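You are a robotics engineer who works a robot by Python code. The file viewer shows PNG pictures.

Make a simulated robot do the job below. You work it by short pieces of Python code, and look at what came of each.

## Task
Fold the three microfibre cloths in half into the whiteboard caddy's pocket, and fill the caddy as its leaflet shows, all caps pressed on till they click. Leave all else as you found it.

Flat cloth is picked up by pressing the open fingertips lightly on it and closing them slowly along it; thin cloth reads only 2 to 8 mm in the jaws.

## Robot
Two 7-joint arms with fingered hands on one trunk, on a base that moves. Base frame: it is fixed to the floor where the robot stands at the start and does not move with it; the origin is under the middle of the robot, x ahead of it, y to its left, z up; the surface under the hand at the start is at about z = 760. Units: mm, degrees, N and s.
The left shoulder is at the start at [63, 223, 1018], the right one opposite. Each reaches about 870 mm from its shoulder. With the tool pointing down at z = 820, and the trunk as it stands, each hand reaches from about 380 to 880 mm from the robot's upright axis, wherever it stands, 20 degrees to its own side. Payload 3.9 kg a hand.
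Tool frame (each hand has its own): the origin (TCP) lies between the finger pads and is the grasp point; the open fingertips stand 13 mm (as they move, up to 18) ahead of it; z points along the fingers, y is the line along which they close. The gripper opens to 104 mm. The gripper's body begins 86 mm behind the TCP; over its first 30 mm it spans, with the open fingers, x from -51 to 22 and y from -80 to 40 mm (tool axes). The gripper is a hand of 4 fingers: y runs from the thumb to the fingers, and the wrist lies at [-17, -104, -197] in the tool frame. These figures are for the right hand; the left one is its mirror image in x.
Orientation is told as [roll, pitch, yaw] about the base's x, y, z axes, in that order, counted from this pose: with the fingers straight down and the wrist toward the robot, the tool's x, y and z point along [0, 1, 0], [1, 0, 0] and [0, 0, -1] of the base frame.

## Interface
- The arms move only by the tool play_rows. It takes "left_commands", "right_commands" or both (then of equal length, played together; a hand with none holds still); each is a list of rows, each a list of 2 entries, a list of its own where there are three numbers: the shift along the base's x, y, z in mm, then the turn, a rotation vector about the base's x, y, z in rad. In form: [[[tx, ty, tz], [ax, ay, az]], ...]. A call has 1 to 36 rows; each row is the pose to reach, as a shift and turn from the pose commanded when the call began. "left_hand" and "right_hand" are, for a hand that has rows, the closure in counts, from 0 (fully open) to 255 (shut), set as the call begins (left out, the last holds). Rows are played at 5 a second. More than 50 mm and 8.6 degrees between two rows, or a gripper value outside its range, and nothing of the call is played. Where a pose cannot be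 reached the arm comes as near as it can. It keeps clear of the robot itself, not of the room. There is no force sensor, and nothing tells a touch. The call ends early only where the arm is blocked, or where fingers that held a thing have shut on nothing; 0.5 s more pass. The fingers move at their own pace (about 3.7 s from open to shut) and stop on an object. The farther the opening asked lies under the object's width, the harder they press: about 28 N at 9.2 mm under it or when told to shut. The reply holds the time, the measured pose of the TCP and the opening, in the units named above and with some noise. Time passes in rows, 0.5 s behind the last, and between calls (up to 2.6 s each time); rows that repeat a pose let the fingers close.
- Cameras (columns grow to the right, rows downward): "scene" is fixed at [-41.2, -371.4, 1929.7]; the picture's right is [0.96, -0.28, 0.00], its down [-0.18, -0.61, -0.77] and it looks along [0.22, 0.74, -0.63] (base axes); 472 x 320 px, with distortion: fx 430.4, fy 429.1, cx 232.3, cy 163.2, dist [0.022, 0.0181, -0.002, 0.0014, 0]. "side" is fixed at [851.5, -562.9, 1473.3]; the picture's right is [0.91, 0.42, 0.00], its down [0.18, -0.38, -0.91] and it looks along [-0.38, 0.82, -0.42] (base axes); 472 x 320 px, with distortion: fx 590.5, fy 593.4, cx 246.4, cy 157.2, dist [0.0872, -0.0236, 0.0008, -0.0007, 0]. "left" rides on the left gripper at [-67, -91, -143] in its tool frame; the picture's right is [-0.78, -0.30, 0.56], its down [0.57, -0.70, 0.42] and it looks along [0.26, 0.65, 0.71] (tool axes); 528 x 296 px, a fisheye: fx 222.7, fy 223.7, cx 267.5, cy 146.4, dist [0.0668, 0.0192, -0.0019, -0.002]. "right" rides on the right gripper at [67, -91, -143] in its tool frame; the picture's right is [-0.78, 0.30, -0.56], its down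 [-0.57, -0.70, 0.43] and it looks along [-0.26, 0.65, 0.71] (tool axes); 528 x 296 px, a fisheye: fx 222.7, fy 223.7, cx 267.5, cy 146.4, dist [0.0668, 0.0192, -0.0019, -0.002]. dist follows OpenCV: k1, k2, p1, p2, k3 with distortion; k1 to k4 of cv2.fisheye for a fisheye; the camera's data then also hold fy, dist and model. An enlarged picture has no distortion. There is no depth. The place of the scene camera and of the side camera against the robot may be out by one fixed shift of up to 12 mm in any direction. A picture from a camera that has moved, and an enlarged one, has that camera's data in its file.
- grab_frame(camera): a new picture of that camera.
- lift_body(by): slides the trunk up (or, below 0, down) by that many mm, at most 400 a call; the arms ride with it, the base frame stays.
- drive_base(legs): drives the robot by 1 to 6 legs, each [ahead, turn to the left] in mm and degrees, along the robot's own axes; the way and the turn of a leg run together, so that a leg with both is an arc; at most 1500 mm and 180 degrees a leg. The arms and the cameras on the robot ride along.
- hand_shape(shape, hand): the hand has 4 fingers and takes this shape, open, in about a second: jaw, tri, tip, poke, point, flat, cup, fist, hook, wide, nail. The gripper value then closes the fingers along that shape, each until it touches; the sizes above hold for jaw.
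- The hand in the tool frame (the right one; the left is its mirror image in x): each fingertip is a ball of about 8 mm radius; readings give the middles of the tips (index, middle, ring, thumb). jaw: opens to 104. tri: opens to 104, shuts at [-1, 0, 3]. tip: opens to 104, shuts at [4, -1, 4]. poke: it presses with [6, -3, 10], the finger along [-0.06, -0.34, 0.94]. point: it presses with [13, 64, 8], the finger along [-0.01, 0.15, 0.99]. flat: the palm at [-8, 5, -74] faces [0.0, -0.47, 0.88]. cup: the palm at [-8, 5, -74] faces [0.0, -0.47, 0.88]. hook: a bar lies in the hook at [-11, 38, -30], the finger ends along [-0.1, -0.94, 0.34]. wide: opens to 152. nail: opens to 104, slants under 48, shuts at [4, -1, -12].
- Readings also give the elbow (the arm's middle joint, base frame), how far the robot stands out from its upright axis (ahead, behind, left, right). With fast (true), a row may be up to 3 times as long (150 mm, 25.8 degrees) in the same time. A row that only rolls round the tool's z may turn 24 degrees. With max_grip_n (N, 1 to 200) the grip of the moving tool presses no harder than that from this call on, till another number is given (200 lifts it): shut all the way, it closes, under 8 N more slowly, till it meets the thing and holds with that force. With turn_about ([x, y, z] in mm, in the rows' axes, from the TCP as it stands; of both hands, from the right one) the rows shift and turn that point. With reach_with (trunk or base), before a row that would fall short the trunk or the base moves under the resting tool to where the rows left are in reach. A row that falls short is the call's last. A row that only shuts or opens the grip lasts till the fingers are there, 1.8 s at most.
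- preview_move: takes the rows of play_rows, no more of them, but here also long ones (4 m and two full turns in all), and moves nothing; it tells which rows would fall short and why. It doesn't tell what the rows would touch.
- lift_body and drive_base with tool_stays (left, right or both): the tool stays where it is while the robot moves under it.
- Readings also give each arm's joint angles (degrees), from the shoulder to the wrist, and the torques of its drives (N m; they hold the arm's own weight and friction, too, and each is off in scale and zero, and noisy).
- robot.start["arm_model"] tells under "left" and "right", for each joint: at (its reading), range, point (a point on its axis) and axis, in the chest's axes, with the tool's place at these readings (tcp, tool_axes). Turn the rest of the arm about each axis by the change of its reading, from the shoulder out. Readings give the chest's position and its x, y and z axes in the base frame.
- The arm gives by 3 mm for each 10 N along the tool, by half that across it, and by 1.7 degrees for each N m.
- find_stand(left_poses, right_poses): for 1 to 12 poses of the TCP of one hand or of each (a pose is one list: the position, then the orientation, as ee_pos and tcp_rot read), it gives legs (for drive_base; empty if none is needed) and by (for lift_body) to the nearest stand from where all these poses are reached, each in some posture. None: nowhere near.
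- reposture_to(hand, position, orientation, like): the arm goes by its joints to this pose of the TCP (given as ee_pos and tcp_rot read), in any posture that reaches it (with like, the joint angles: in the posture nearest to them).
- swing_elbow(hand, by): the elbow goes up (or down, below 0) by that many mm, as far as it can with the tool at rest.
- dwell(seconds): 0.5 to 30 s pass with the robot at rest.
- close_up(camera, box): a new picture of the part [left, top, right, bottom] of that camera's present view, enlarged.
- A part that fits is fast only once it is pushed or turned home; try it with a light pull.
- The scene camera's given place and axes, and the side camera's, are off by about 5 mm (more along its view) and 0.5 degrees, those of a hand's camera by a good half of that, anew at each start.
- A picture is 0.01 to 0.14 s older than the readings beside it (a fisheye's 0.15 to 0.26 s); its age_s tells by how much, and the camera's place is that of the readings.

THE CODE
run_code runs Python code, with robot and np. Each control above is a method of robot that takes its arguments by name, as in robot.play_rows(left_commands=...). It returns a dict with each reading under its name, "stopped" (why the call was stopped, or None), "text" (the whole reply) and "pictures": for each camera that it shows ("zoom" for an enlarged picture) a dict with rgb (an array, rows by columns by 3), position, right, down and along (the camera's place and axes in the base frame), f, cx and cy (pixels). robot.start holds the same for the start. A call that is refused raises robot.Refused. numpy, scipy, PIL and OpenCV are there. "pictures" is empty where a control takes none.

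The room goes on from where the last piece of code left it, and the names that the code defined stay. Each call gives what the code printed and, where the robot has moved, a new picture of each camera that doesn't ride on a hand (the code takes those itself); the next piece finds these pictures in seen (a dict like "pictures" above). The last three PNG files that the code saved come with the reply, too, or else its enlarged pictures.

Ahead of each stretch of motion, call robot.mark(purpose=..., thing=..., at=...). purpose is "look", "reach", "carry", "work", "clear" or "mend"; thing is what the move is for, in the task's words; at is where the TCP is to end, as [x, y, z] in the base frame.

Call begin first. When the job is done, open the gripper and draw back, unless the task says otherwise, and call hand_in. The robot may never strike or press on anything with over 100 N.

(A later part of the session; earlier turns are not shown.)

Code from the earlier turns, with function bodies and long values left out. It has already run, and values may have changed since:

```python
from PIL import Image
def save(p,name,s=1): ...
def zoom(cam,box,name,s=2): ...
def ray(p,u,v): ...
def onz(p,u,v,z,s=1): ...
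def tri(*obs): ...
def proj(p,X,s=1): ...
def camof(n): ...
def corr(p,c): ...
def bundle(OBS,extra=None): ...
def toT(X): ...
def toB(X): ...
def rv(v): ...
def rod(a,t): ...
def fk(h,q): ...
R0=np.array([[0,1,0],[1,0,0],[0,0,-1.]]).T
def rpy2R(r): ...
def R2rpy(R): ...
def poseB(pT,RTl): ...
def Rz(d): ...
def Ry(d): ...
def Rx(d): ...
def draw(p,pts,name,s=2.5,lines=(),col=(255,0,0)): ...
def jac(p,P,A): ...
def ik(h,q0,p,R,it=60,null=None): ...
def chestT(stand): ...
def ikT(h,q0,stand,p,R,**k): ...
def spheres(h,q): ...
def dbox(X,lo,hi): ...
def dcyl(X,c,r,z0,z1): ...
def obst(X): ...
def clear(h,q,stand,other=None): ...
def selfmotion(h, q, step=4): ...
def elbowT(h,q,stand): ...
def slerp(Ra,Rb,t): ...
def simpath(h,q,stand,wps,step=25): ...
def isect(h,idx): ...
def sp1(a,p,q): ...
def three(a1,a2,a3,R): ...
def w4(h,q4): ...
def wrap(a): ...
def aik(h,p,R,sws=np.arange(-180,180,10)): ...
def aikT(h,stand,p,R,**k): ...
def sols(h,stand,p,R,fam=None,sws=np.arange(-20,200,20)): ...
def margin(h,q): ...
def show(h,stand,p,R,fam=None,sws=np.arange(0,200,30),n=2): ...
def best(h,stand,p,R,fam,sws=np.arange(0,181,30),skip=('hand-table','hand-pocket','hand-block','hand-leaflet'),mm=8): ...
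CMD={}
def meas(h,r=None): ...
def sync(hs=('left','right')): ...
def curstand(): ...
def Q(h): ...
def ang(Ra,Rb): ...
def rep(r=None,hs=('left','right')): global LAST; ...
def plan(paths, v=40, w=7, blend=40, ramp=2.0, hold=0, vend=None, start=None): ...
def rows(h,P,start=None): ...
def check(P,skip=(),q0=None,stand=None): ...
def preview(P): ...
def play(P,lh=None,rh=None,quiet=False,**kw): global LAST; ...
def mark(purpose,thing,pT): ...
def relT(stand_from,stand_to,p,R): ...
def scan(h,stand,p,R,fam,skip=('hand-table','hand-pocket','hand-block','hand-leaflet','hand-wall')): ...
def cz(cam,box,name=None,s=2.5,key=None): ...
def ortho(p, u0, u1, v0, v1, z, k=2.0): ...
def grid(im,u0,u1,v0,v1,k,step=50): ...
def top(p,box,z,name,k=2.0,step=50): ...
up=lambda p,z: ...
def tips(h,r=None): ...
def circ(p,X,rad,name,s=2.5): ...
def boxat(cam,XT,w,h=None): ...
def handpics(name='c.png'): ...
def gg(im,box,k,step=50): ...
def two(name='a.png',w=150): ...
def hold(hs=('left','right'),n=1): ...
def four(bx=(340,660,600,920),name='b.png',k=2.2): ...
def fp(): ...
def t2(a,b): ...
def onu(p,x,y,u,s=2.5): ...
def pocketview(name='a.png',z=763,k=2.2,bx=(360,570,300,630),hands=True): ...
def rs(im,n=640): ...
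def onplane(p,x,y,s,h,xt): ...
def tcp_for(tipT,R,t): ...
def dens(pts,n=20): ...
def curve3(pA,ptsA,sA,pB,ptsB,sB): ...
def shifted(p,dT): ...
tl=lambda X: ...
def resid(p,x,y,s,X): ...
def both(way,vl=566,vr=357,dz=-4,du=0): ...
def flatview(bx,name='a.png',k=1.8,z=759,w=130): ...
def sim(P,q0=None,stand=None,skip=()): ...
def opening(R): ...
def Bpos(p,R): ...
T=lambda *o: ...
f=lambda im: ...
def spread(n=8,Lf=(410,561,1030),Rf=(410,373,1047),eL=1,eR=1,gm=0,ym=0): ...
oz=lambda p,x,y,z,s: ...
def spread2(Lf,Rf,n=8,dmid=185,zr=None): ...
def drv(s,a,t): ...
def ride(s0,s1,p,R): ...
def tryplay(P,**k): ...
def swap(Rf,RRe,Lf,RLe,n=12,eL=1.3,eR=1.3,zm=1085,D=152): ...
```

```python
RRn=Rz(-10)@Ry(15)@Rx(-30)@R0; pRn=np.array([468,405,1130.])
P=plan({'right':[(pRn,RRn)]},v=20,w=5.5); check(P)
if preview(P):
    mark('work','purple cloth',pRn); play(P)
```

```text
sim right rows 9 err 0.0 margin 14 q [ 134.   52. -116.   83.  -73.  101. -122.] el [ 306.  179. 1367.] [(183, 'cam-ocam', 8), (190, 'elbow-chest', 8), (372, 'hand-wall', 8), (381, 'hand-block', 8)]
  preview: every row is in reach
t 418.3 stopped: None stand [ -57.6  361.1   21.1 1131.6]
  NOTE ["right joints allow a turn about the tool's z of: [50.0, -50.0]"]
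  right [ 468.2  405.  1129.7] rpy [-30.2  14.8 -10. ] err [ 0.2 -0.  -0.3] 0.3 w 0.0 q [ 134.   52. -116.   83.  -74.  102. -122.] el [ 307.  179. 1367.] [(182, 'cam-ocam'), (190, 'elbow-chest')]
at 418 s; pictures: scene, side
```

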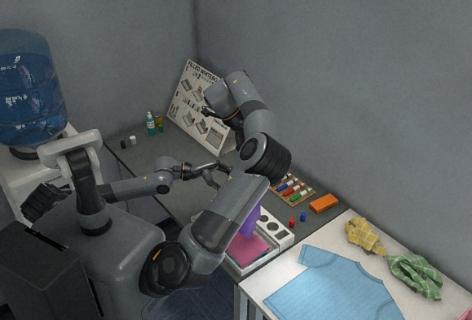

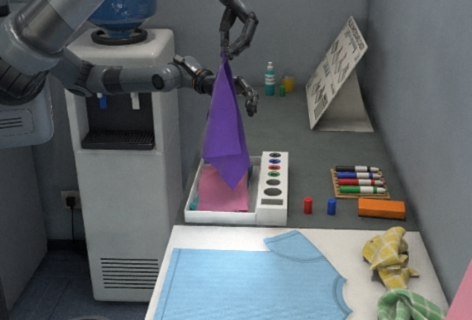

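```python
sd=cz('side',boxat('side',[470,430,950],260),'b.png',2.5)
l,rr=handpics('c.png')
```

```text
at 419 s; pictures: b.png, c.png
```

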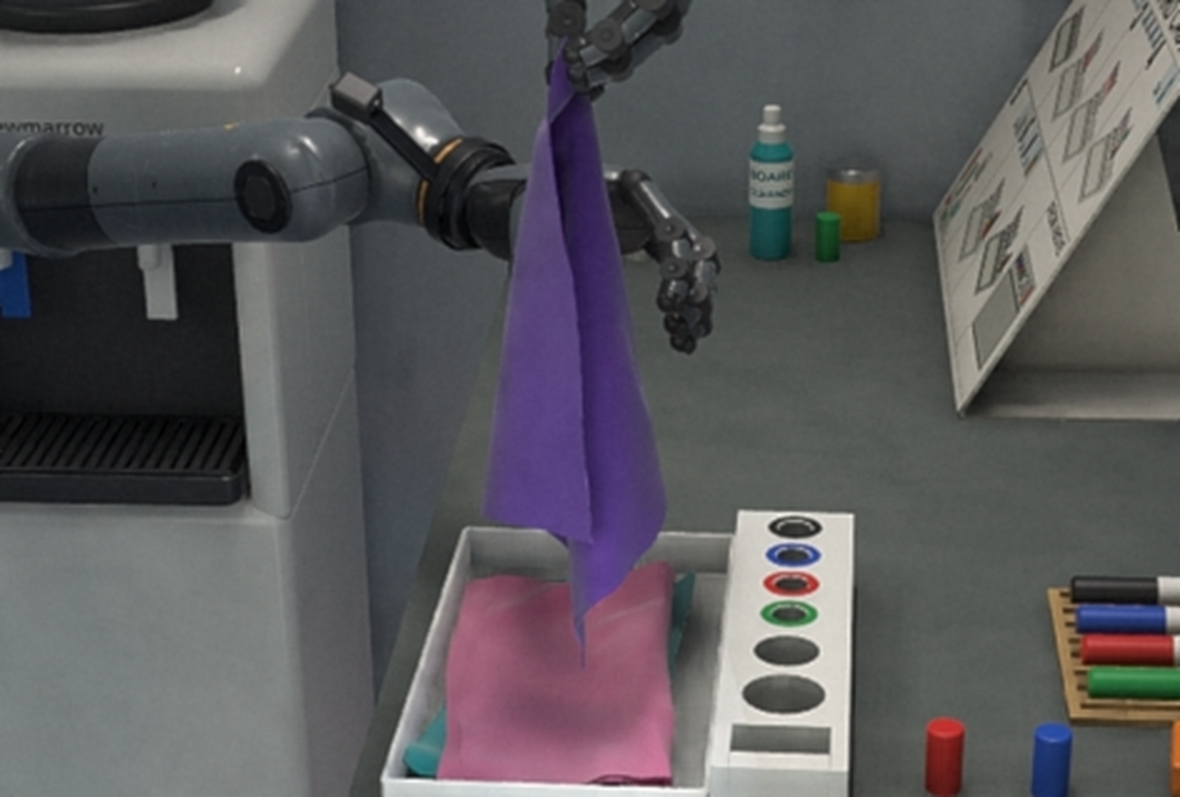

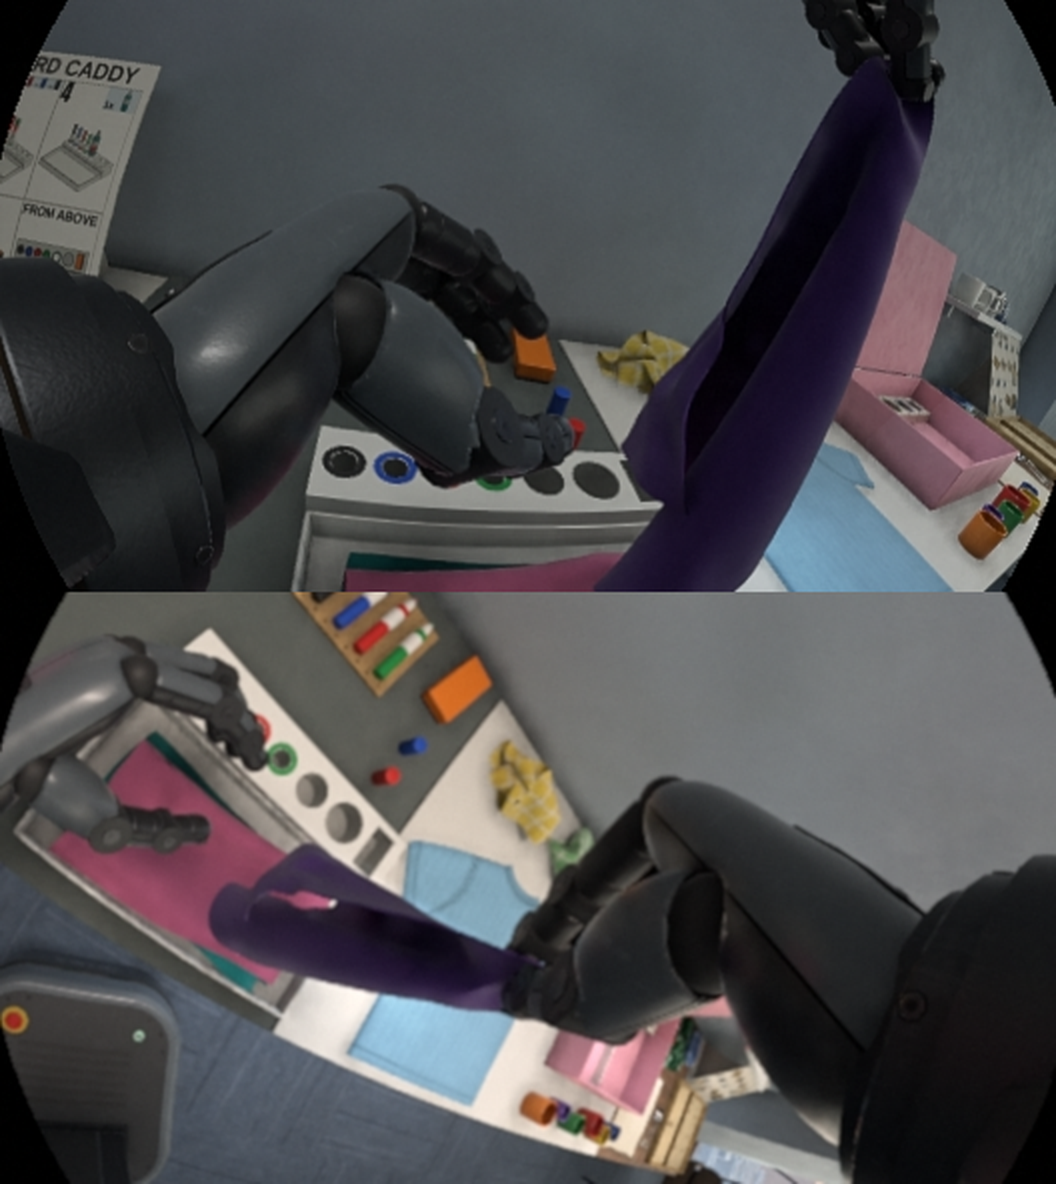

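```python
l,rr=handpics('c.png'); l=corr(l,np.zeros(6)); rr=corr(rr,np.zeros(6))
A=cz('side',boxat('side',[470,450,980],260),'a.png',2)
B=cz('scene',boxat('scene',[470,450,980],260),'b.png',2)
print(CMD['left'][0],CMD['right'][0]); print(A['rgb'].shape,B['rgb'].shape)
```

```text
[481. 518. 956.] [ 468.  405. 1130.]
(319, 472, 3) (319, 472, 3)
at 422 s; pictures: c.png, a.png, b.png
```

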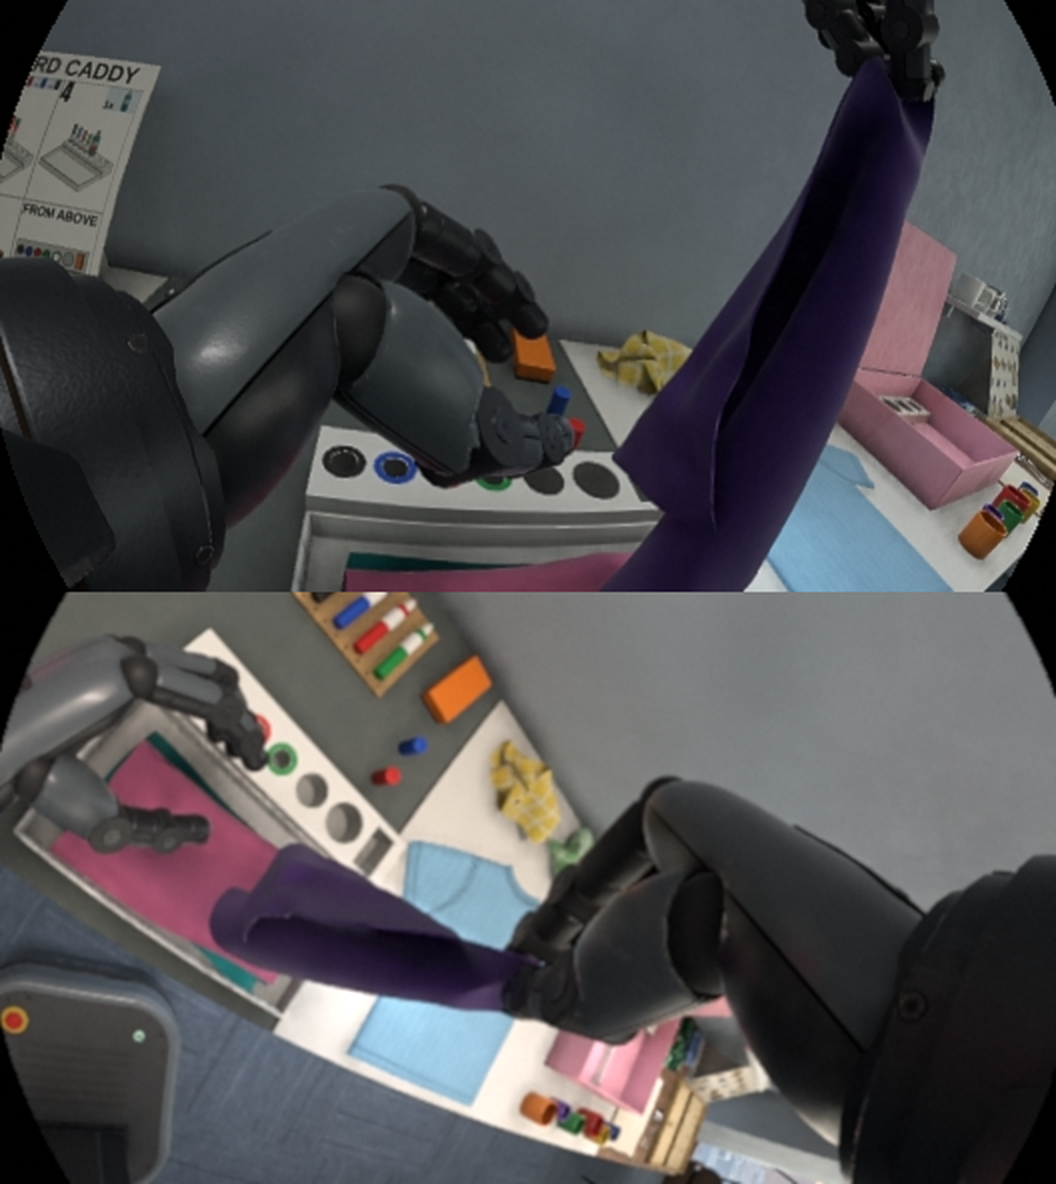

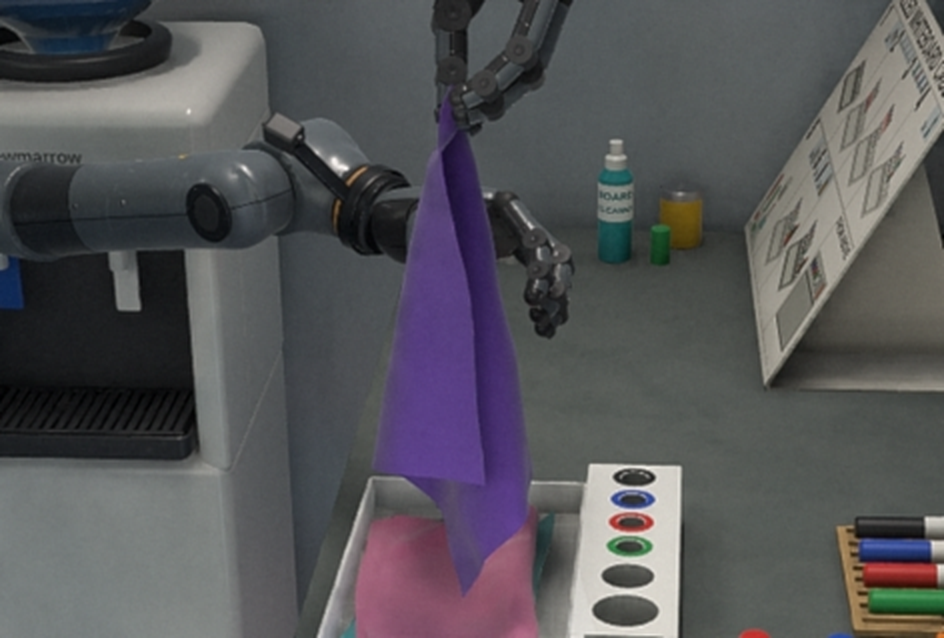

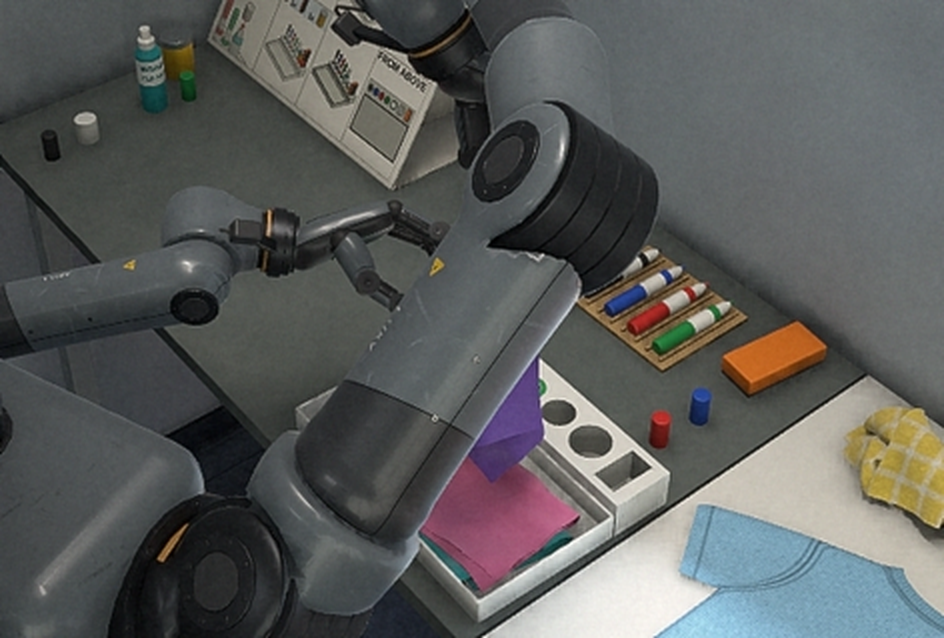

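```python
def sv(p,name,s=2,g=0.65):
    im=(255*(p['rgb']/255.)**g).astype(np.uint8); Image.fromarray(im).resize((int(im.shape[1]*s),int(im.shape[0]*s)),Image.LANCZOS).save(name)
L=cz('left',[280,130,470,296]); sv(L,'a.png',2.5)
Rr=cz('right',[90,100,280,240]); sv(Rr,'b.png',2.5)
print(L['rgb'].shape,Rr['rgb'].shape)
print(T((l,714,530,2),(rr,250,297,2)),T((l,617,457,2),(rr,293,255,2)),T((l,714,530,2),(rr,293,322,2)))
print(toT(l['position']),toT(rr['position']))
```

```text
(528, 528, 3) (528, 528, 3)
(array([437.5, 447.4, 920.1]), [12.7, 12.7]) (array([496. , 444.8, 898.5]), [4.2, 4.2]) (array([451.9, 403.4, 886.9]), [2.8, 2.8])
[ 341.4  586.3 1050.6] [ 427.2  544.3 1239. ]
at 422 s; pictures: a.png, b.png
```

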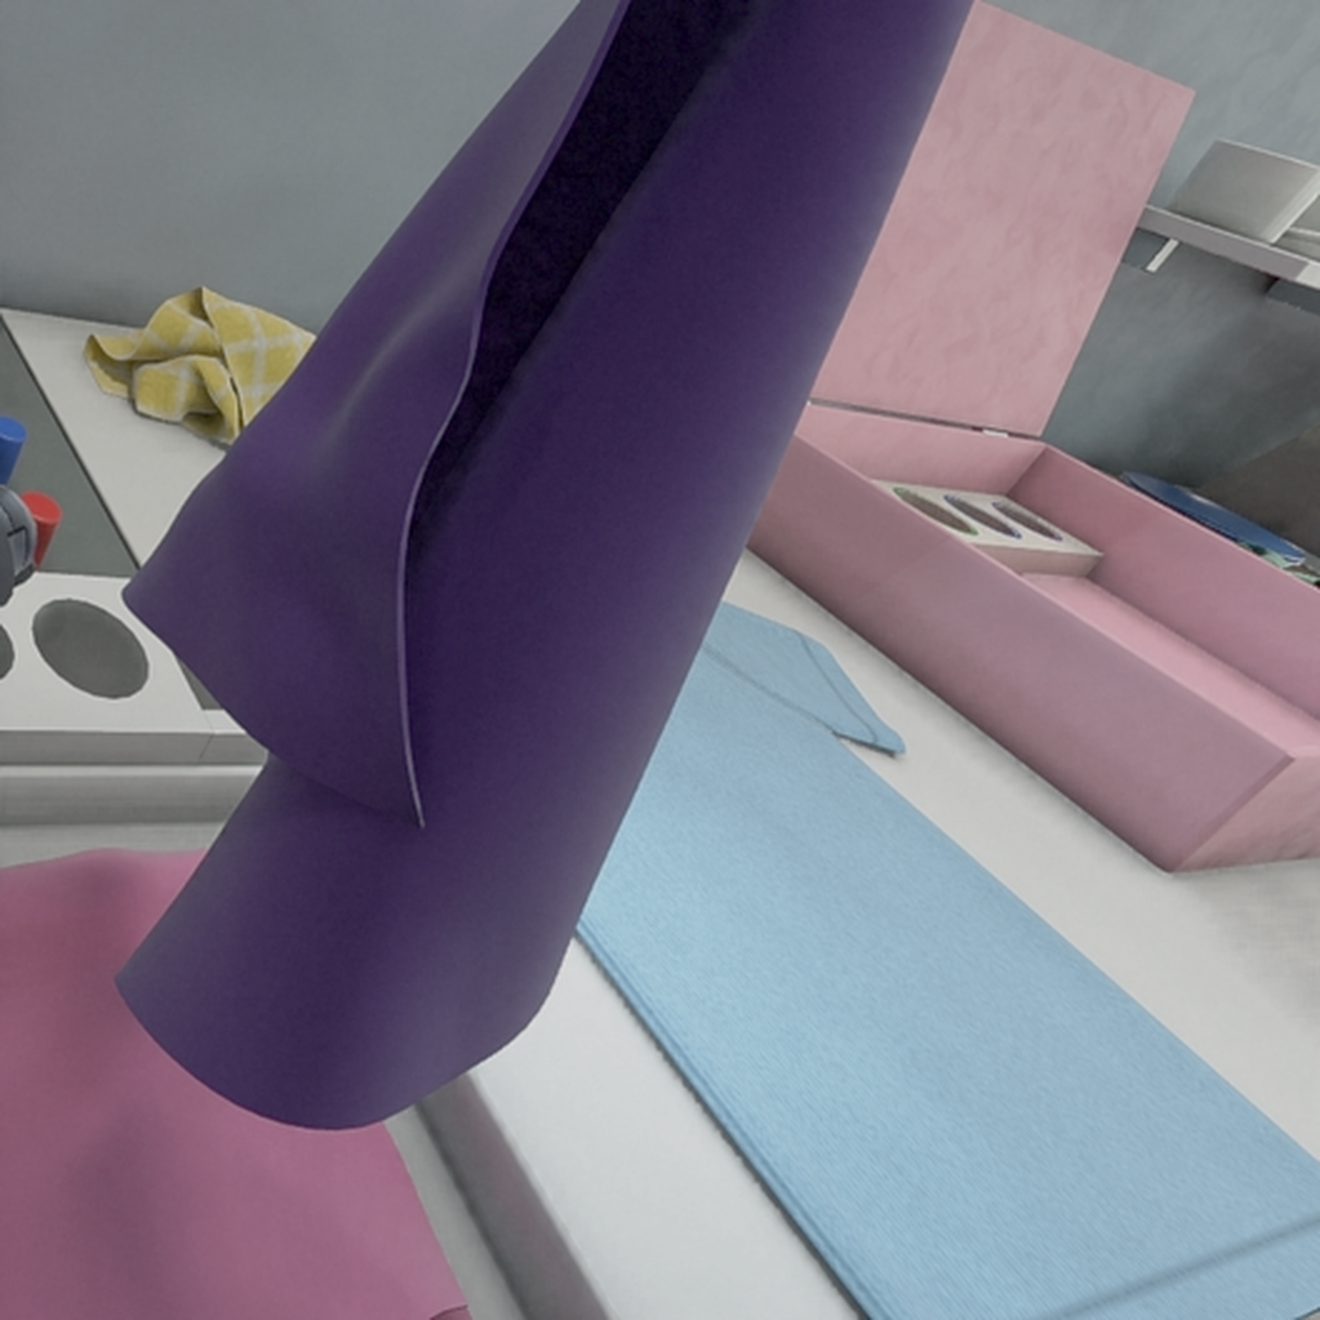

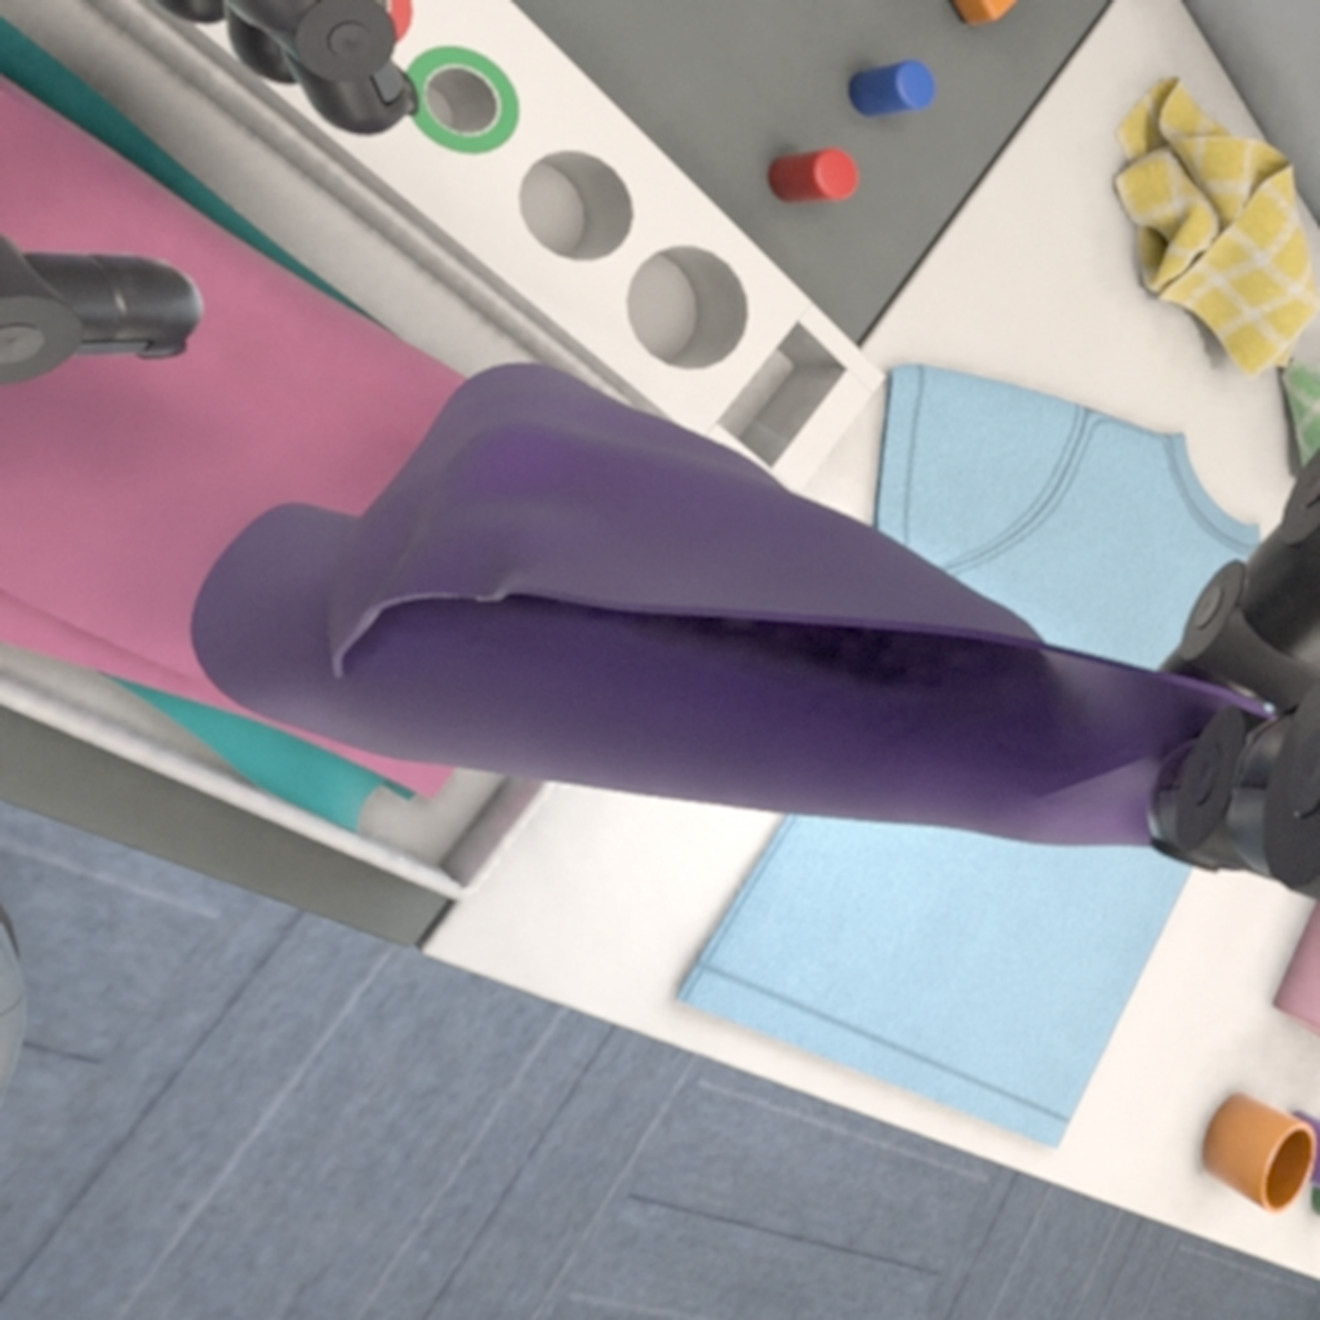

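```python
print('A',T((L,421,826,2.5),(Rr,339,674,2.5)))
eL=[(421,826),(410,750),(402,660),(403,570),(415,490),(440,440),(466,380),(482,290),(530,190),(580,90),(620,5)]
eR=[(339,674),(345,645),(380,608),(430,595),(495,598),(510,593),(600,605),(800,618),(1000,638),(1160,672)]
print(curve3(L,eL,2.5,Rr,eR,2.5))
hL=[(421,826),(370,808),(320,785),(268,752),(200,690),(160,645),(125,600)]
hR=[(339,674),(330,620),(340,560),(360,515),(400,470),(440,410),(480,372),(520,364),(560,372)]
print(curve3(L,hL,2.5,Rr,hR,2.5))
hL2=[(117,980),(160,1050),(230,1105),(330,1130),(420,1100),(520,1030),(550,980)]
hR2=[(360,517),(300,503),(240,530),(200,590),(193,630),(215,680),(260,715),(330,740),(420,762)]
print(curve3(L,hL2,2.5,Rr,hR2,2.5))
print(toT(tips('left')).round(0) if False else np.array([toT(t) for t in tips('left')]).round(0))
print(np.array([toT(t) for t in tips('right')]).round(0))
```

```text
A (array([418.3, 440.3, 925.9]), [4.3, 4.3])
[[ 424.   438.2  920.8    0.1]
 [ 430.4  441.1  930.9    0. ]
 [ 437.8  440.7  942.1    1.8]
 [ 439.   447.8  960.1    3.4]
 [ 438.9  453.8  976.1    4. ]
 [ 436.8  458.3  987.2    3.3]
 [ 436.9  460.8  997.9    2.6]
 [ 436.6  466.5 1012.3    3.1]
 [ 435.5  470.8 1027.6    1.9]
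 [ 433.7  475.2 1041.3    0.8]
 [ 433.5  477.7 1051.6    0. ]]
[[421.4 443.2 925.1   0.1]
 [427.6 446.2 920.7   0. ]
 [435.1 449.  916.3   0. ]
 [445.5 450.6 910.9   0.1]
 [468.1 448.5 900.4   0. ]
 [503.9 428.8 873.9   0. ]
 [490.5 451.6 900.3   3.9]]
[[447.7 445.6 834.    4.9]
 [438.1 444.  831.3   0. ]
 [417.  451.2 857.6   0. ]
 [404.9 446.6 874.7   0.1]
 [400.5 441.3 891.3   0.1]
 [400.7 429.8 906.7   0. ]
 [401.9 429.8 917.4   0. ]]
[[505. 514. 969.]
 [508. 526. 953.]
 [511. 539. 938.]
 [458. 511. 946.]]
[[ 470.  408. 1121.]
 [ 468.  392. 1131.]
 [ 467.  379. 1142.]
 [ 460.  404. 1128.]]
at 422 s; pictures: none, as the robot has not moved
```

```python
L2=cz('left',[280,130,470,296]); sv(L2,'a.png',2.5)
R2=cz('right',[90,100,280,240]); sv(R2,'b.png',2.5)
print(np.abs(L2['rgb'].astype(int)-L['rgb']).mean(),np.abs(R2['rgb'].astype(int)-Rr['rgb']).mean())
```

```text
8.07891653275176 6.2337747742577285
at 422 s; pictures: a.png, b.png
```

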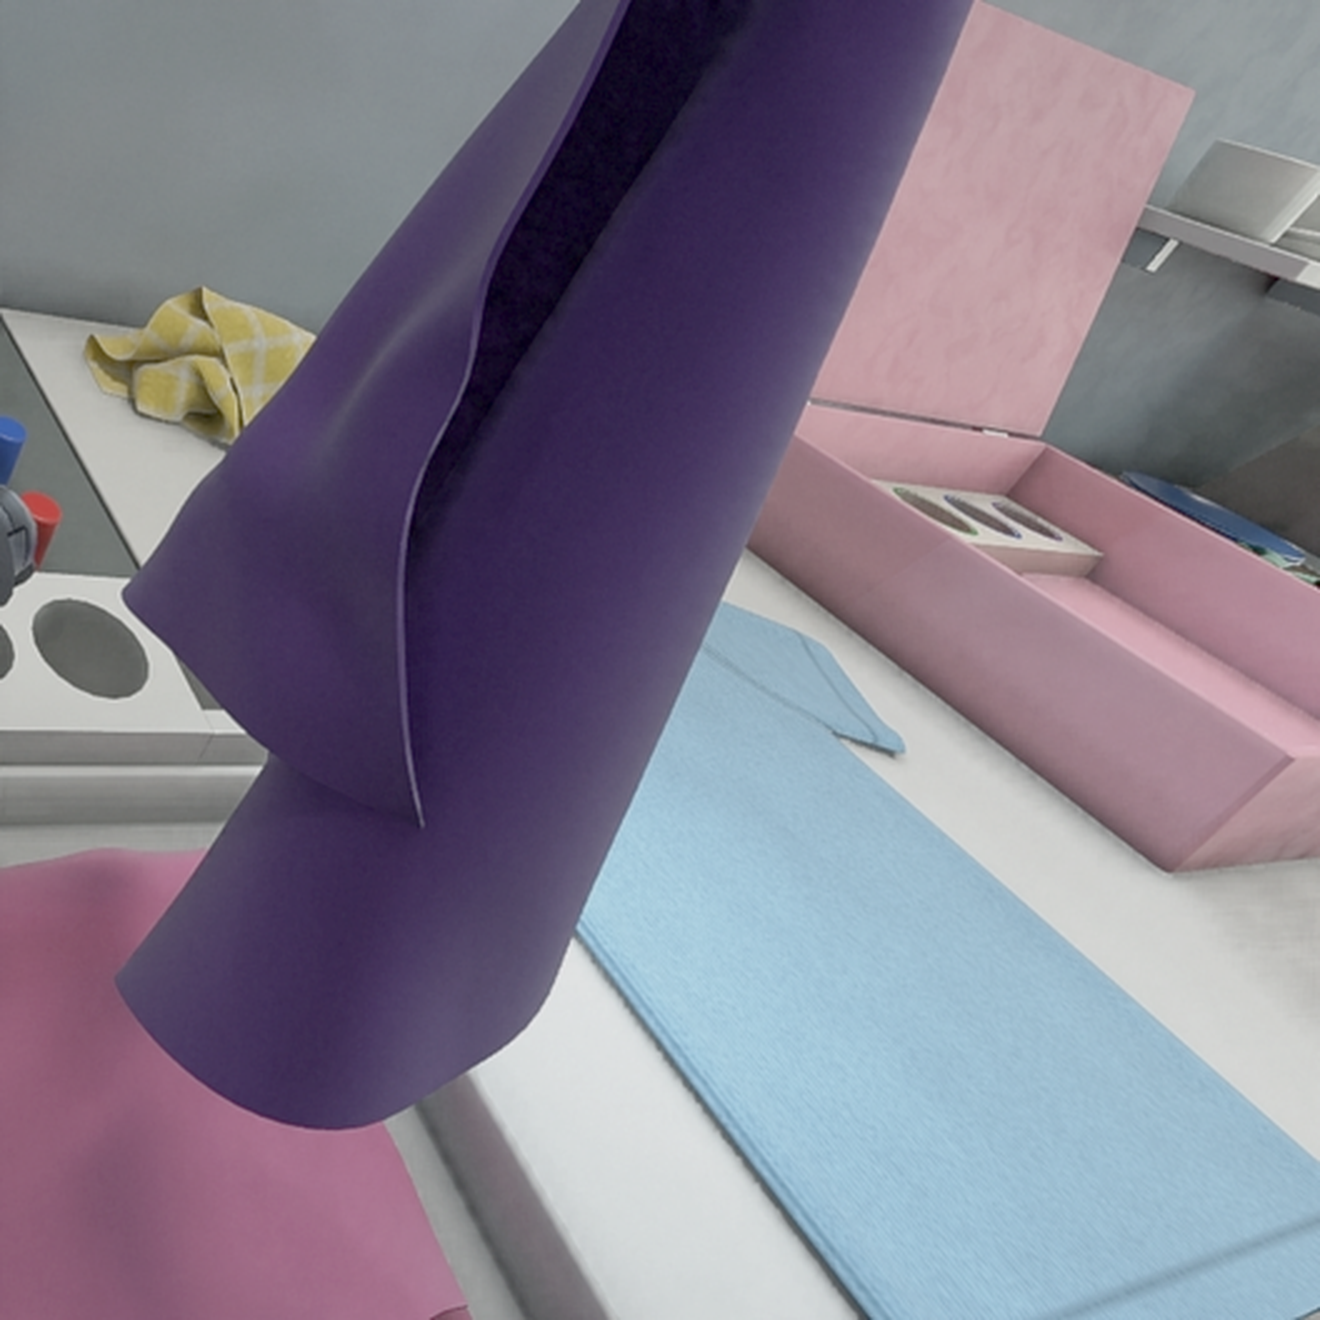

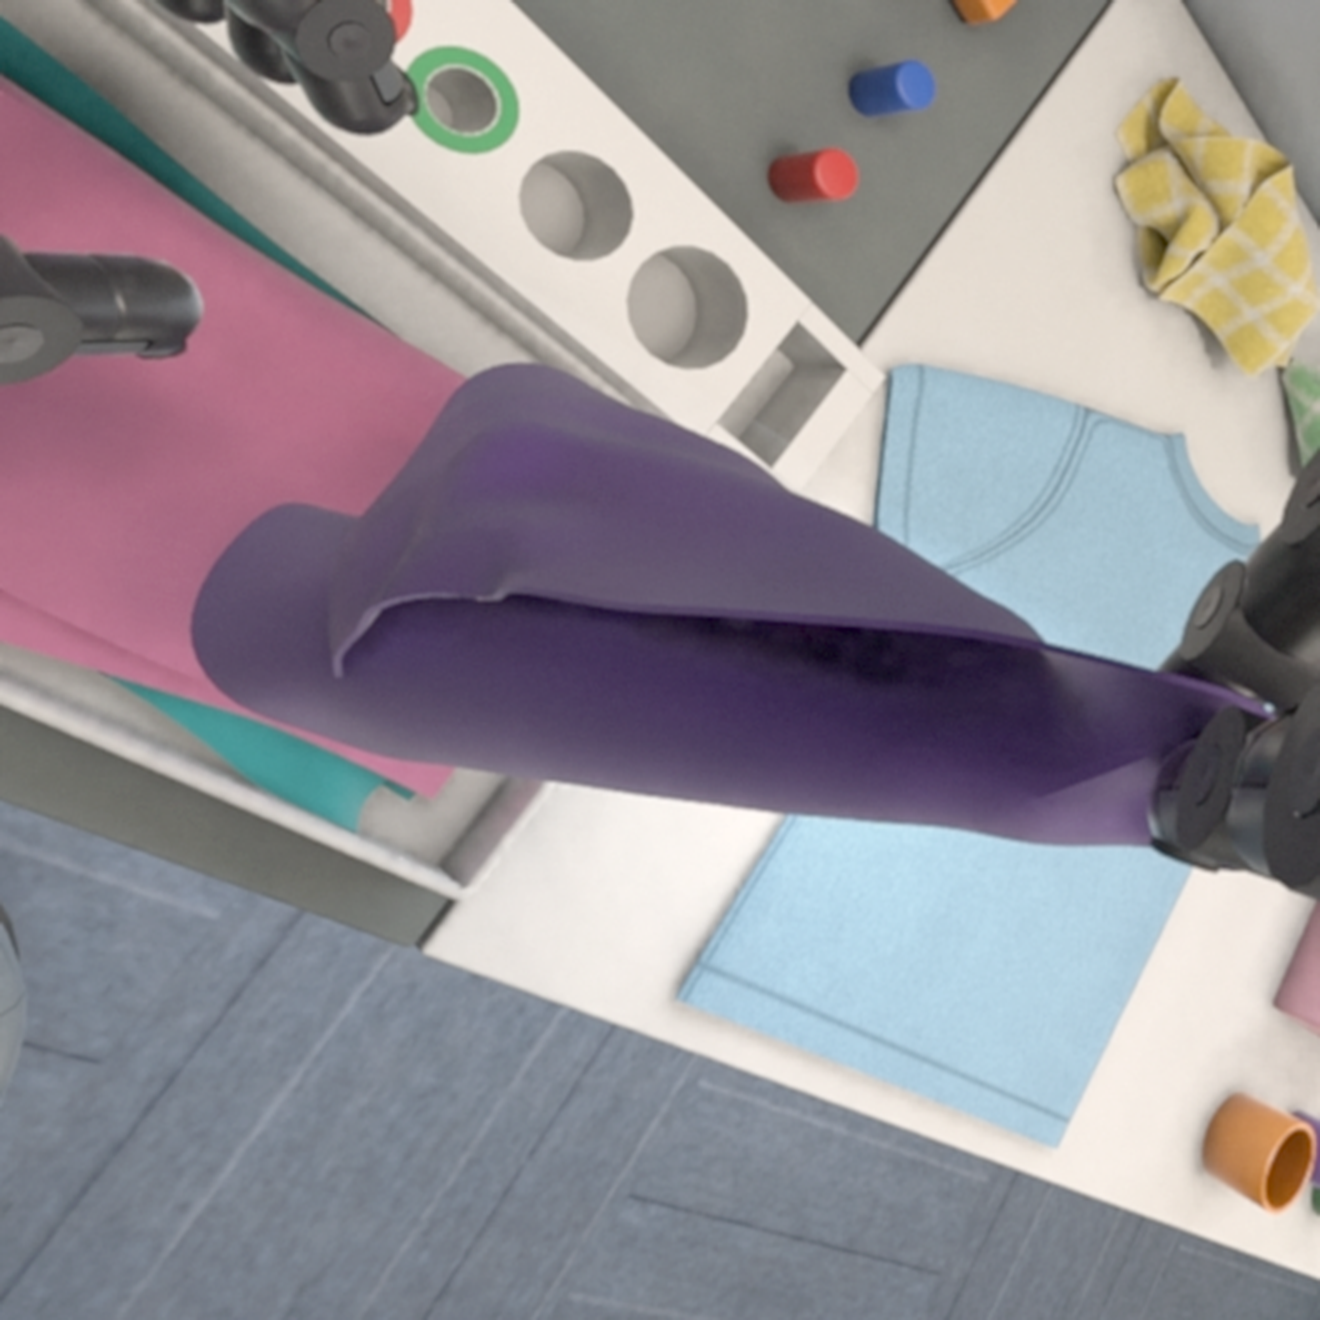

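```python
for t in tips('left'): print(np.array(proj(Rr,t))*2.5, np.array(proj(l,t))*2)
print('jar hole',oz(L,90,648,802.3,2.5),oz(Rr,687,307,802.3,2.5))
print('holes l',[oz(l,x,y,802.3,2) for x,y in[(343,461),(395,467),(544,480),(596,480)]])
print('holes r',[oz(Rr,x,y,802.3,2.5) for x,y in[(463,100),(576,205),(687,307)]])
print('red cap top',oz(L,38,503,792.7,2.5),oz(Rr,835,175,792.7,2.5))
```

```text
[[363.5  81. ]] [[542.8 325.1]]
[[285.6  29.9]] [[507.2 349.4]]
[[201.2 -30.2]] [[469.7 370.2]]
[[148.9 291.5]] [[565.3 440.4]]
jar hole [568.2 394.3 802.3] [566.3 383.8 802.3]
holes l [array([576.7, 595.1, 802.3]), array([575.7, 557.4, 802.3]), array([569.4, 441.7, 802.3]), array([569.2, 394.6, 802.3])]
holes r [array([569.1, 474.8, 802.3]), array([567.6, 432.1, 802.3]), array([566.3, 383.8, 802.3])]
red cap top [653.7 379.8 792.7] [649.5 368.2 792.7]
at 422 s; pictures: none, as the robot has not moved
```

```python
for sh in ([2.5,9,0],[4,9,0],[5,8,0]):
    Rs=shifted(Rr,sh)
    print(sh,'A',T((L,421,826,2.5),(Rs,339,674,2.5)),'crease',T((L,466,380,2.5),(Rs,505,595,2.5)),'thumb',T((l,565,440,2),(Rs,165,303,2.5)))
Rs=shifted(Rr,[4,9,0])
print(curve3(L,eL,2.5,Rs,eR,2.5)); print(curve3(L,hL,2.5,Rs,hR,2.5)); print(curve3(L,hL2,2.5,Rs,hR2,2.5))
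print('side A-pic', [np.array(proj(A,toB(np.array(x))))*2 for x in ([425,440,925],)])
print('C corner',T((A,484,483,2),(B,541,440,2)),'low',T((A,465,596,2),(B,492,481,2)))
```

```text
[2.5, 9, 0] A (array([418.1, 447.8, 929.6]), [0.5, 0.5]) crease (array([444.1, 456.1, 994.5]), [0.1, 0.1]) thumb (array([458.3, 514.3, 946.8]), [3.1, 3.1])
[4, 9, 0] A (array([419.2, 447. , 928.5]), [0.0, 0.0]) crease (array([445.2, 455.5, 994. ]), [0.7, 0.7]) thumb (array([459.7, 513.8, 945.7]), [3.5, 3.5])
[5, 8, 0] A (array([420.1, 445.6, 927.2]), [0.1, 0.1]) crease (array([446.2, 454.2, 993.4]), [0.7, 0.7]) thumb (array([461. , 512.9, 944.6]), [3.3, 3.3])
[[ 419.2  447.   928.5    0. ]
 [ 423.1  453.   940.7    0. ]
 [ 454.4  419.4  924.8    0. ]
 [ 432.3  462.6  967.7    0. ]
 [ 433.8  466.9  981.2    0. ]
 [ 431.4  470.6  991.6    0. ]
 [ 429.6  474.3 1002.4    0. ]
 [ 430.7  478.4 1014.8    0. ]
 [ 448.8  457.8 1024.3    0. ]
 [ 425.2  486.8 1042.1    0. ]
 [ 423.9  489.1 1051.5    0. ]]
[[419.2 447.  928.5   0. ]
 [424.5 451.4 925.4   0.1]
 [430.9 455.3 922.4   0.1]
 [439.2 459.1 919.7   0.1]
 [457.5 460.  913.    0. ]
 [471.9 459.9 908.9   0. ]
 [488.4 458.6 904.2   0. ]]
[[448.7 451.6 837.1   0.2]
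 [426.6 461.1 857.6   0. ]
 [412.7 458.8 868.5   0.1]
 [404.1 448.6 877.1   0. ]
 [402.5 436.3 885.8   0.1]
 [406.4 415.  893.    0. ]
 [408.3 412.9 903.1   0.1]]
side A-pic [array([[402.1, 402. ]])]
C corner (array([479. , 360.5, 900.8]), [6.1, 6.1]) low (array([465.8, 412.9, 798.4]), [0.4, 0.4])
at 422 s; pictures: none, as the robot has not moved
```

```python
RR1=Rz(-50)@Ry(15)@Rx(-30)@R0; RL1=Rz(18)@Ry(-18)@Rx(-62)@R0
P=plan({'left':[([469,503,1008],RL1)],'right':[([468,405,1130],RR1)]},v=14,w=4)
check(P); print(preview(P))
```

```text
sim left rows 12 err 0.1 margin 19 q [ 20.  31. -35. 125.  27. -38.  72.] el [  2. 758. 901.] [(87, 'elbow-disp', 0), (111, 'elbow-jug', 0), (144, 'fore-chest', 11), (166, 'hand-pocket', 0)]
  sim right rows 12 err 0.1 margin 0 q [ 130.   46. -122.   69.  -60.  115.  -95.] el [ 320.  208. 1352.] [(180, 'cam-ohand', 8), (183, 'cam-ocam', 0), (183, 'elbow-chest', 9), (324, 'cap-wall', 11)]
  preview: every row is in reach
True
at 422 s; pictures: scene, side
```

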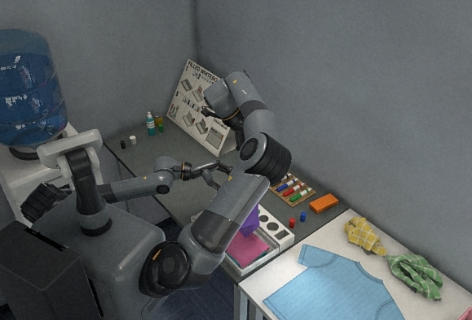

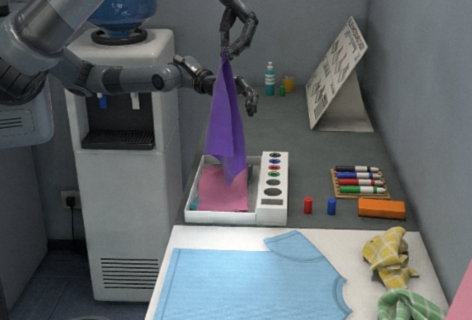

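```python
RR1=Rz(-42)@Ry(15)@Rx(-30)@R0; RL1=Rz(22)@Ry(-18)@Rx(-62)@R0
Bp=np.array([472,414,0.]); rot=lambda X,a:Rz(a)@(np.array(X,float)-Bp)+Bp
E=rot([441,457,985],-32); print('edge',E,'A',rot([419,447,928.5],-32))
th=E-11*RL1[:,1]-38*RL1[:,2]; pL=th+22*RL1[:,1]; print(th,pL)
P=plan({'left':[(pL,RL1)],'right':[([468,405,1130],RR1)]},v=14,w=4)
check(P)
if preview(P):
    mark('reach','purple cloth, free corner',pL); play(P,lh=178)
```

```text
edge [468.5 466.9 985. ] A [444.5 470.1 928.5]
[441.1 492.  998.6] [ 460.5  499.9 1005.4]
  sim left rows 10 err 0.0 margin 17 q [ 16.  26. -35. 127.  18. -41.  74.] el [ -9. 734. 883.] [(89, 'elbow-disp', 0), (113, 'elbow-jug', 0), (117, 'fore-chest', 9), (166, 'hand-pocket', 0)]
  sim right rows 10 err 0.1 margin 2 q [ 131.   47. -120.   71.  -63.  113. -101.] el [ 319.  204. 1354.] [(179, 'cam-ohand', 7), (183, 'cam-ocam', 0), (184, 'elbow-chest', 6), (337, 'cap-wall', 9)]
  preview: every row is in reach
t 424.4 stopped: None stand [ -57.7  361.3   21.1 1130.9]
  NOTE ["left joints allow a turn about the tool's z of: [360.0, -110.0]", "right joints allow a turn about the tool's z of: [20.0, -80.0]"]
  left [ 461.1  499.8 1004.8] rpy [-62.2 -18.1  22. ] err [ 0.6 -0.1 -0.6] 0.2 w 31.9 q [ 16.  26. -35. 127.  18. -41.  74.] el [ -9. 734. 882.] [(117, 'fore-chest'), (154, 'elbow-disp')]
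  right [ 469.   405.2 1129.3] rpy [-30.   14.7 -42. ] err [ 1.   0.2 -0.7] 0.3 w 0.0 q [ 131.   47. -120.   71.  -64.  113. -101.] el [ 318.  206. 1354.] [(178, 'cam-ohand'), (183, 'elbow-chest')]
at 424 s; pictures: scene, side
```

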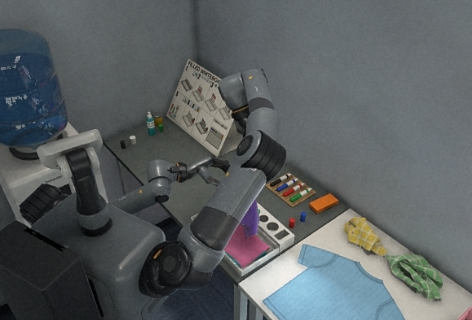

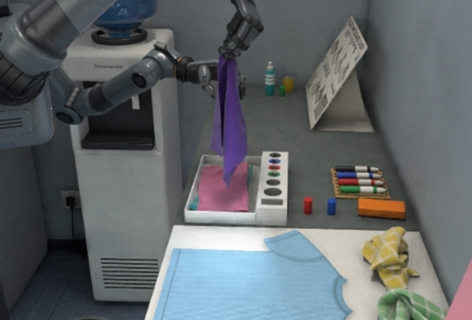

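```python
def look2(c,w=170,s=2.5):
    a=cz('left',boxat('left',c,w,w)); sv(a,'a.png',s); b=cz('right',boxat('right',c,w,w)); sv(b,'b.png',s); return a,b
L,Rr=look2([460,465,970],190,2)
for t in tips('left'): print(toT(t).round(0),np.array(proj(L,t,2)),np.array(proj(shifted(Rr,[4,9,0]),t,2)))
print(toT(L['position']),toT(Rr['position']))
```

```text
[ 482.  500. 1017.] [[389.2 290.8]] [[637.5 445.4]]
[ 486.  511. 1000.] [[309.6 342.6]] [[567.8 422.5]]
[485. 526. 985.] [[216.8 389.9]] [[477.5 414.7]]
[442. 488. 997.] [[438.5 529.6]] [[653.6 581.8]]
[ 308.8  541.8 1096.2] [ 507.1  545.2 1239.1]
at 426 s; pictures: a.png, b.png
```

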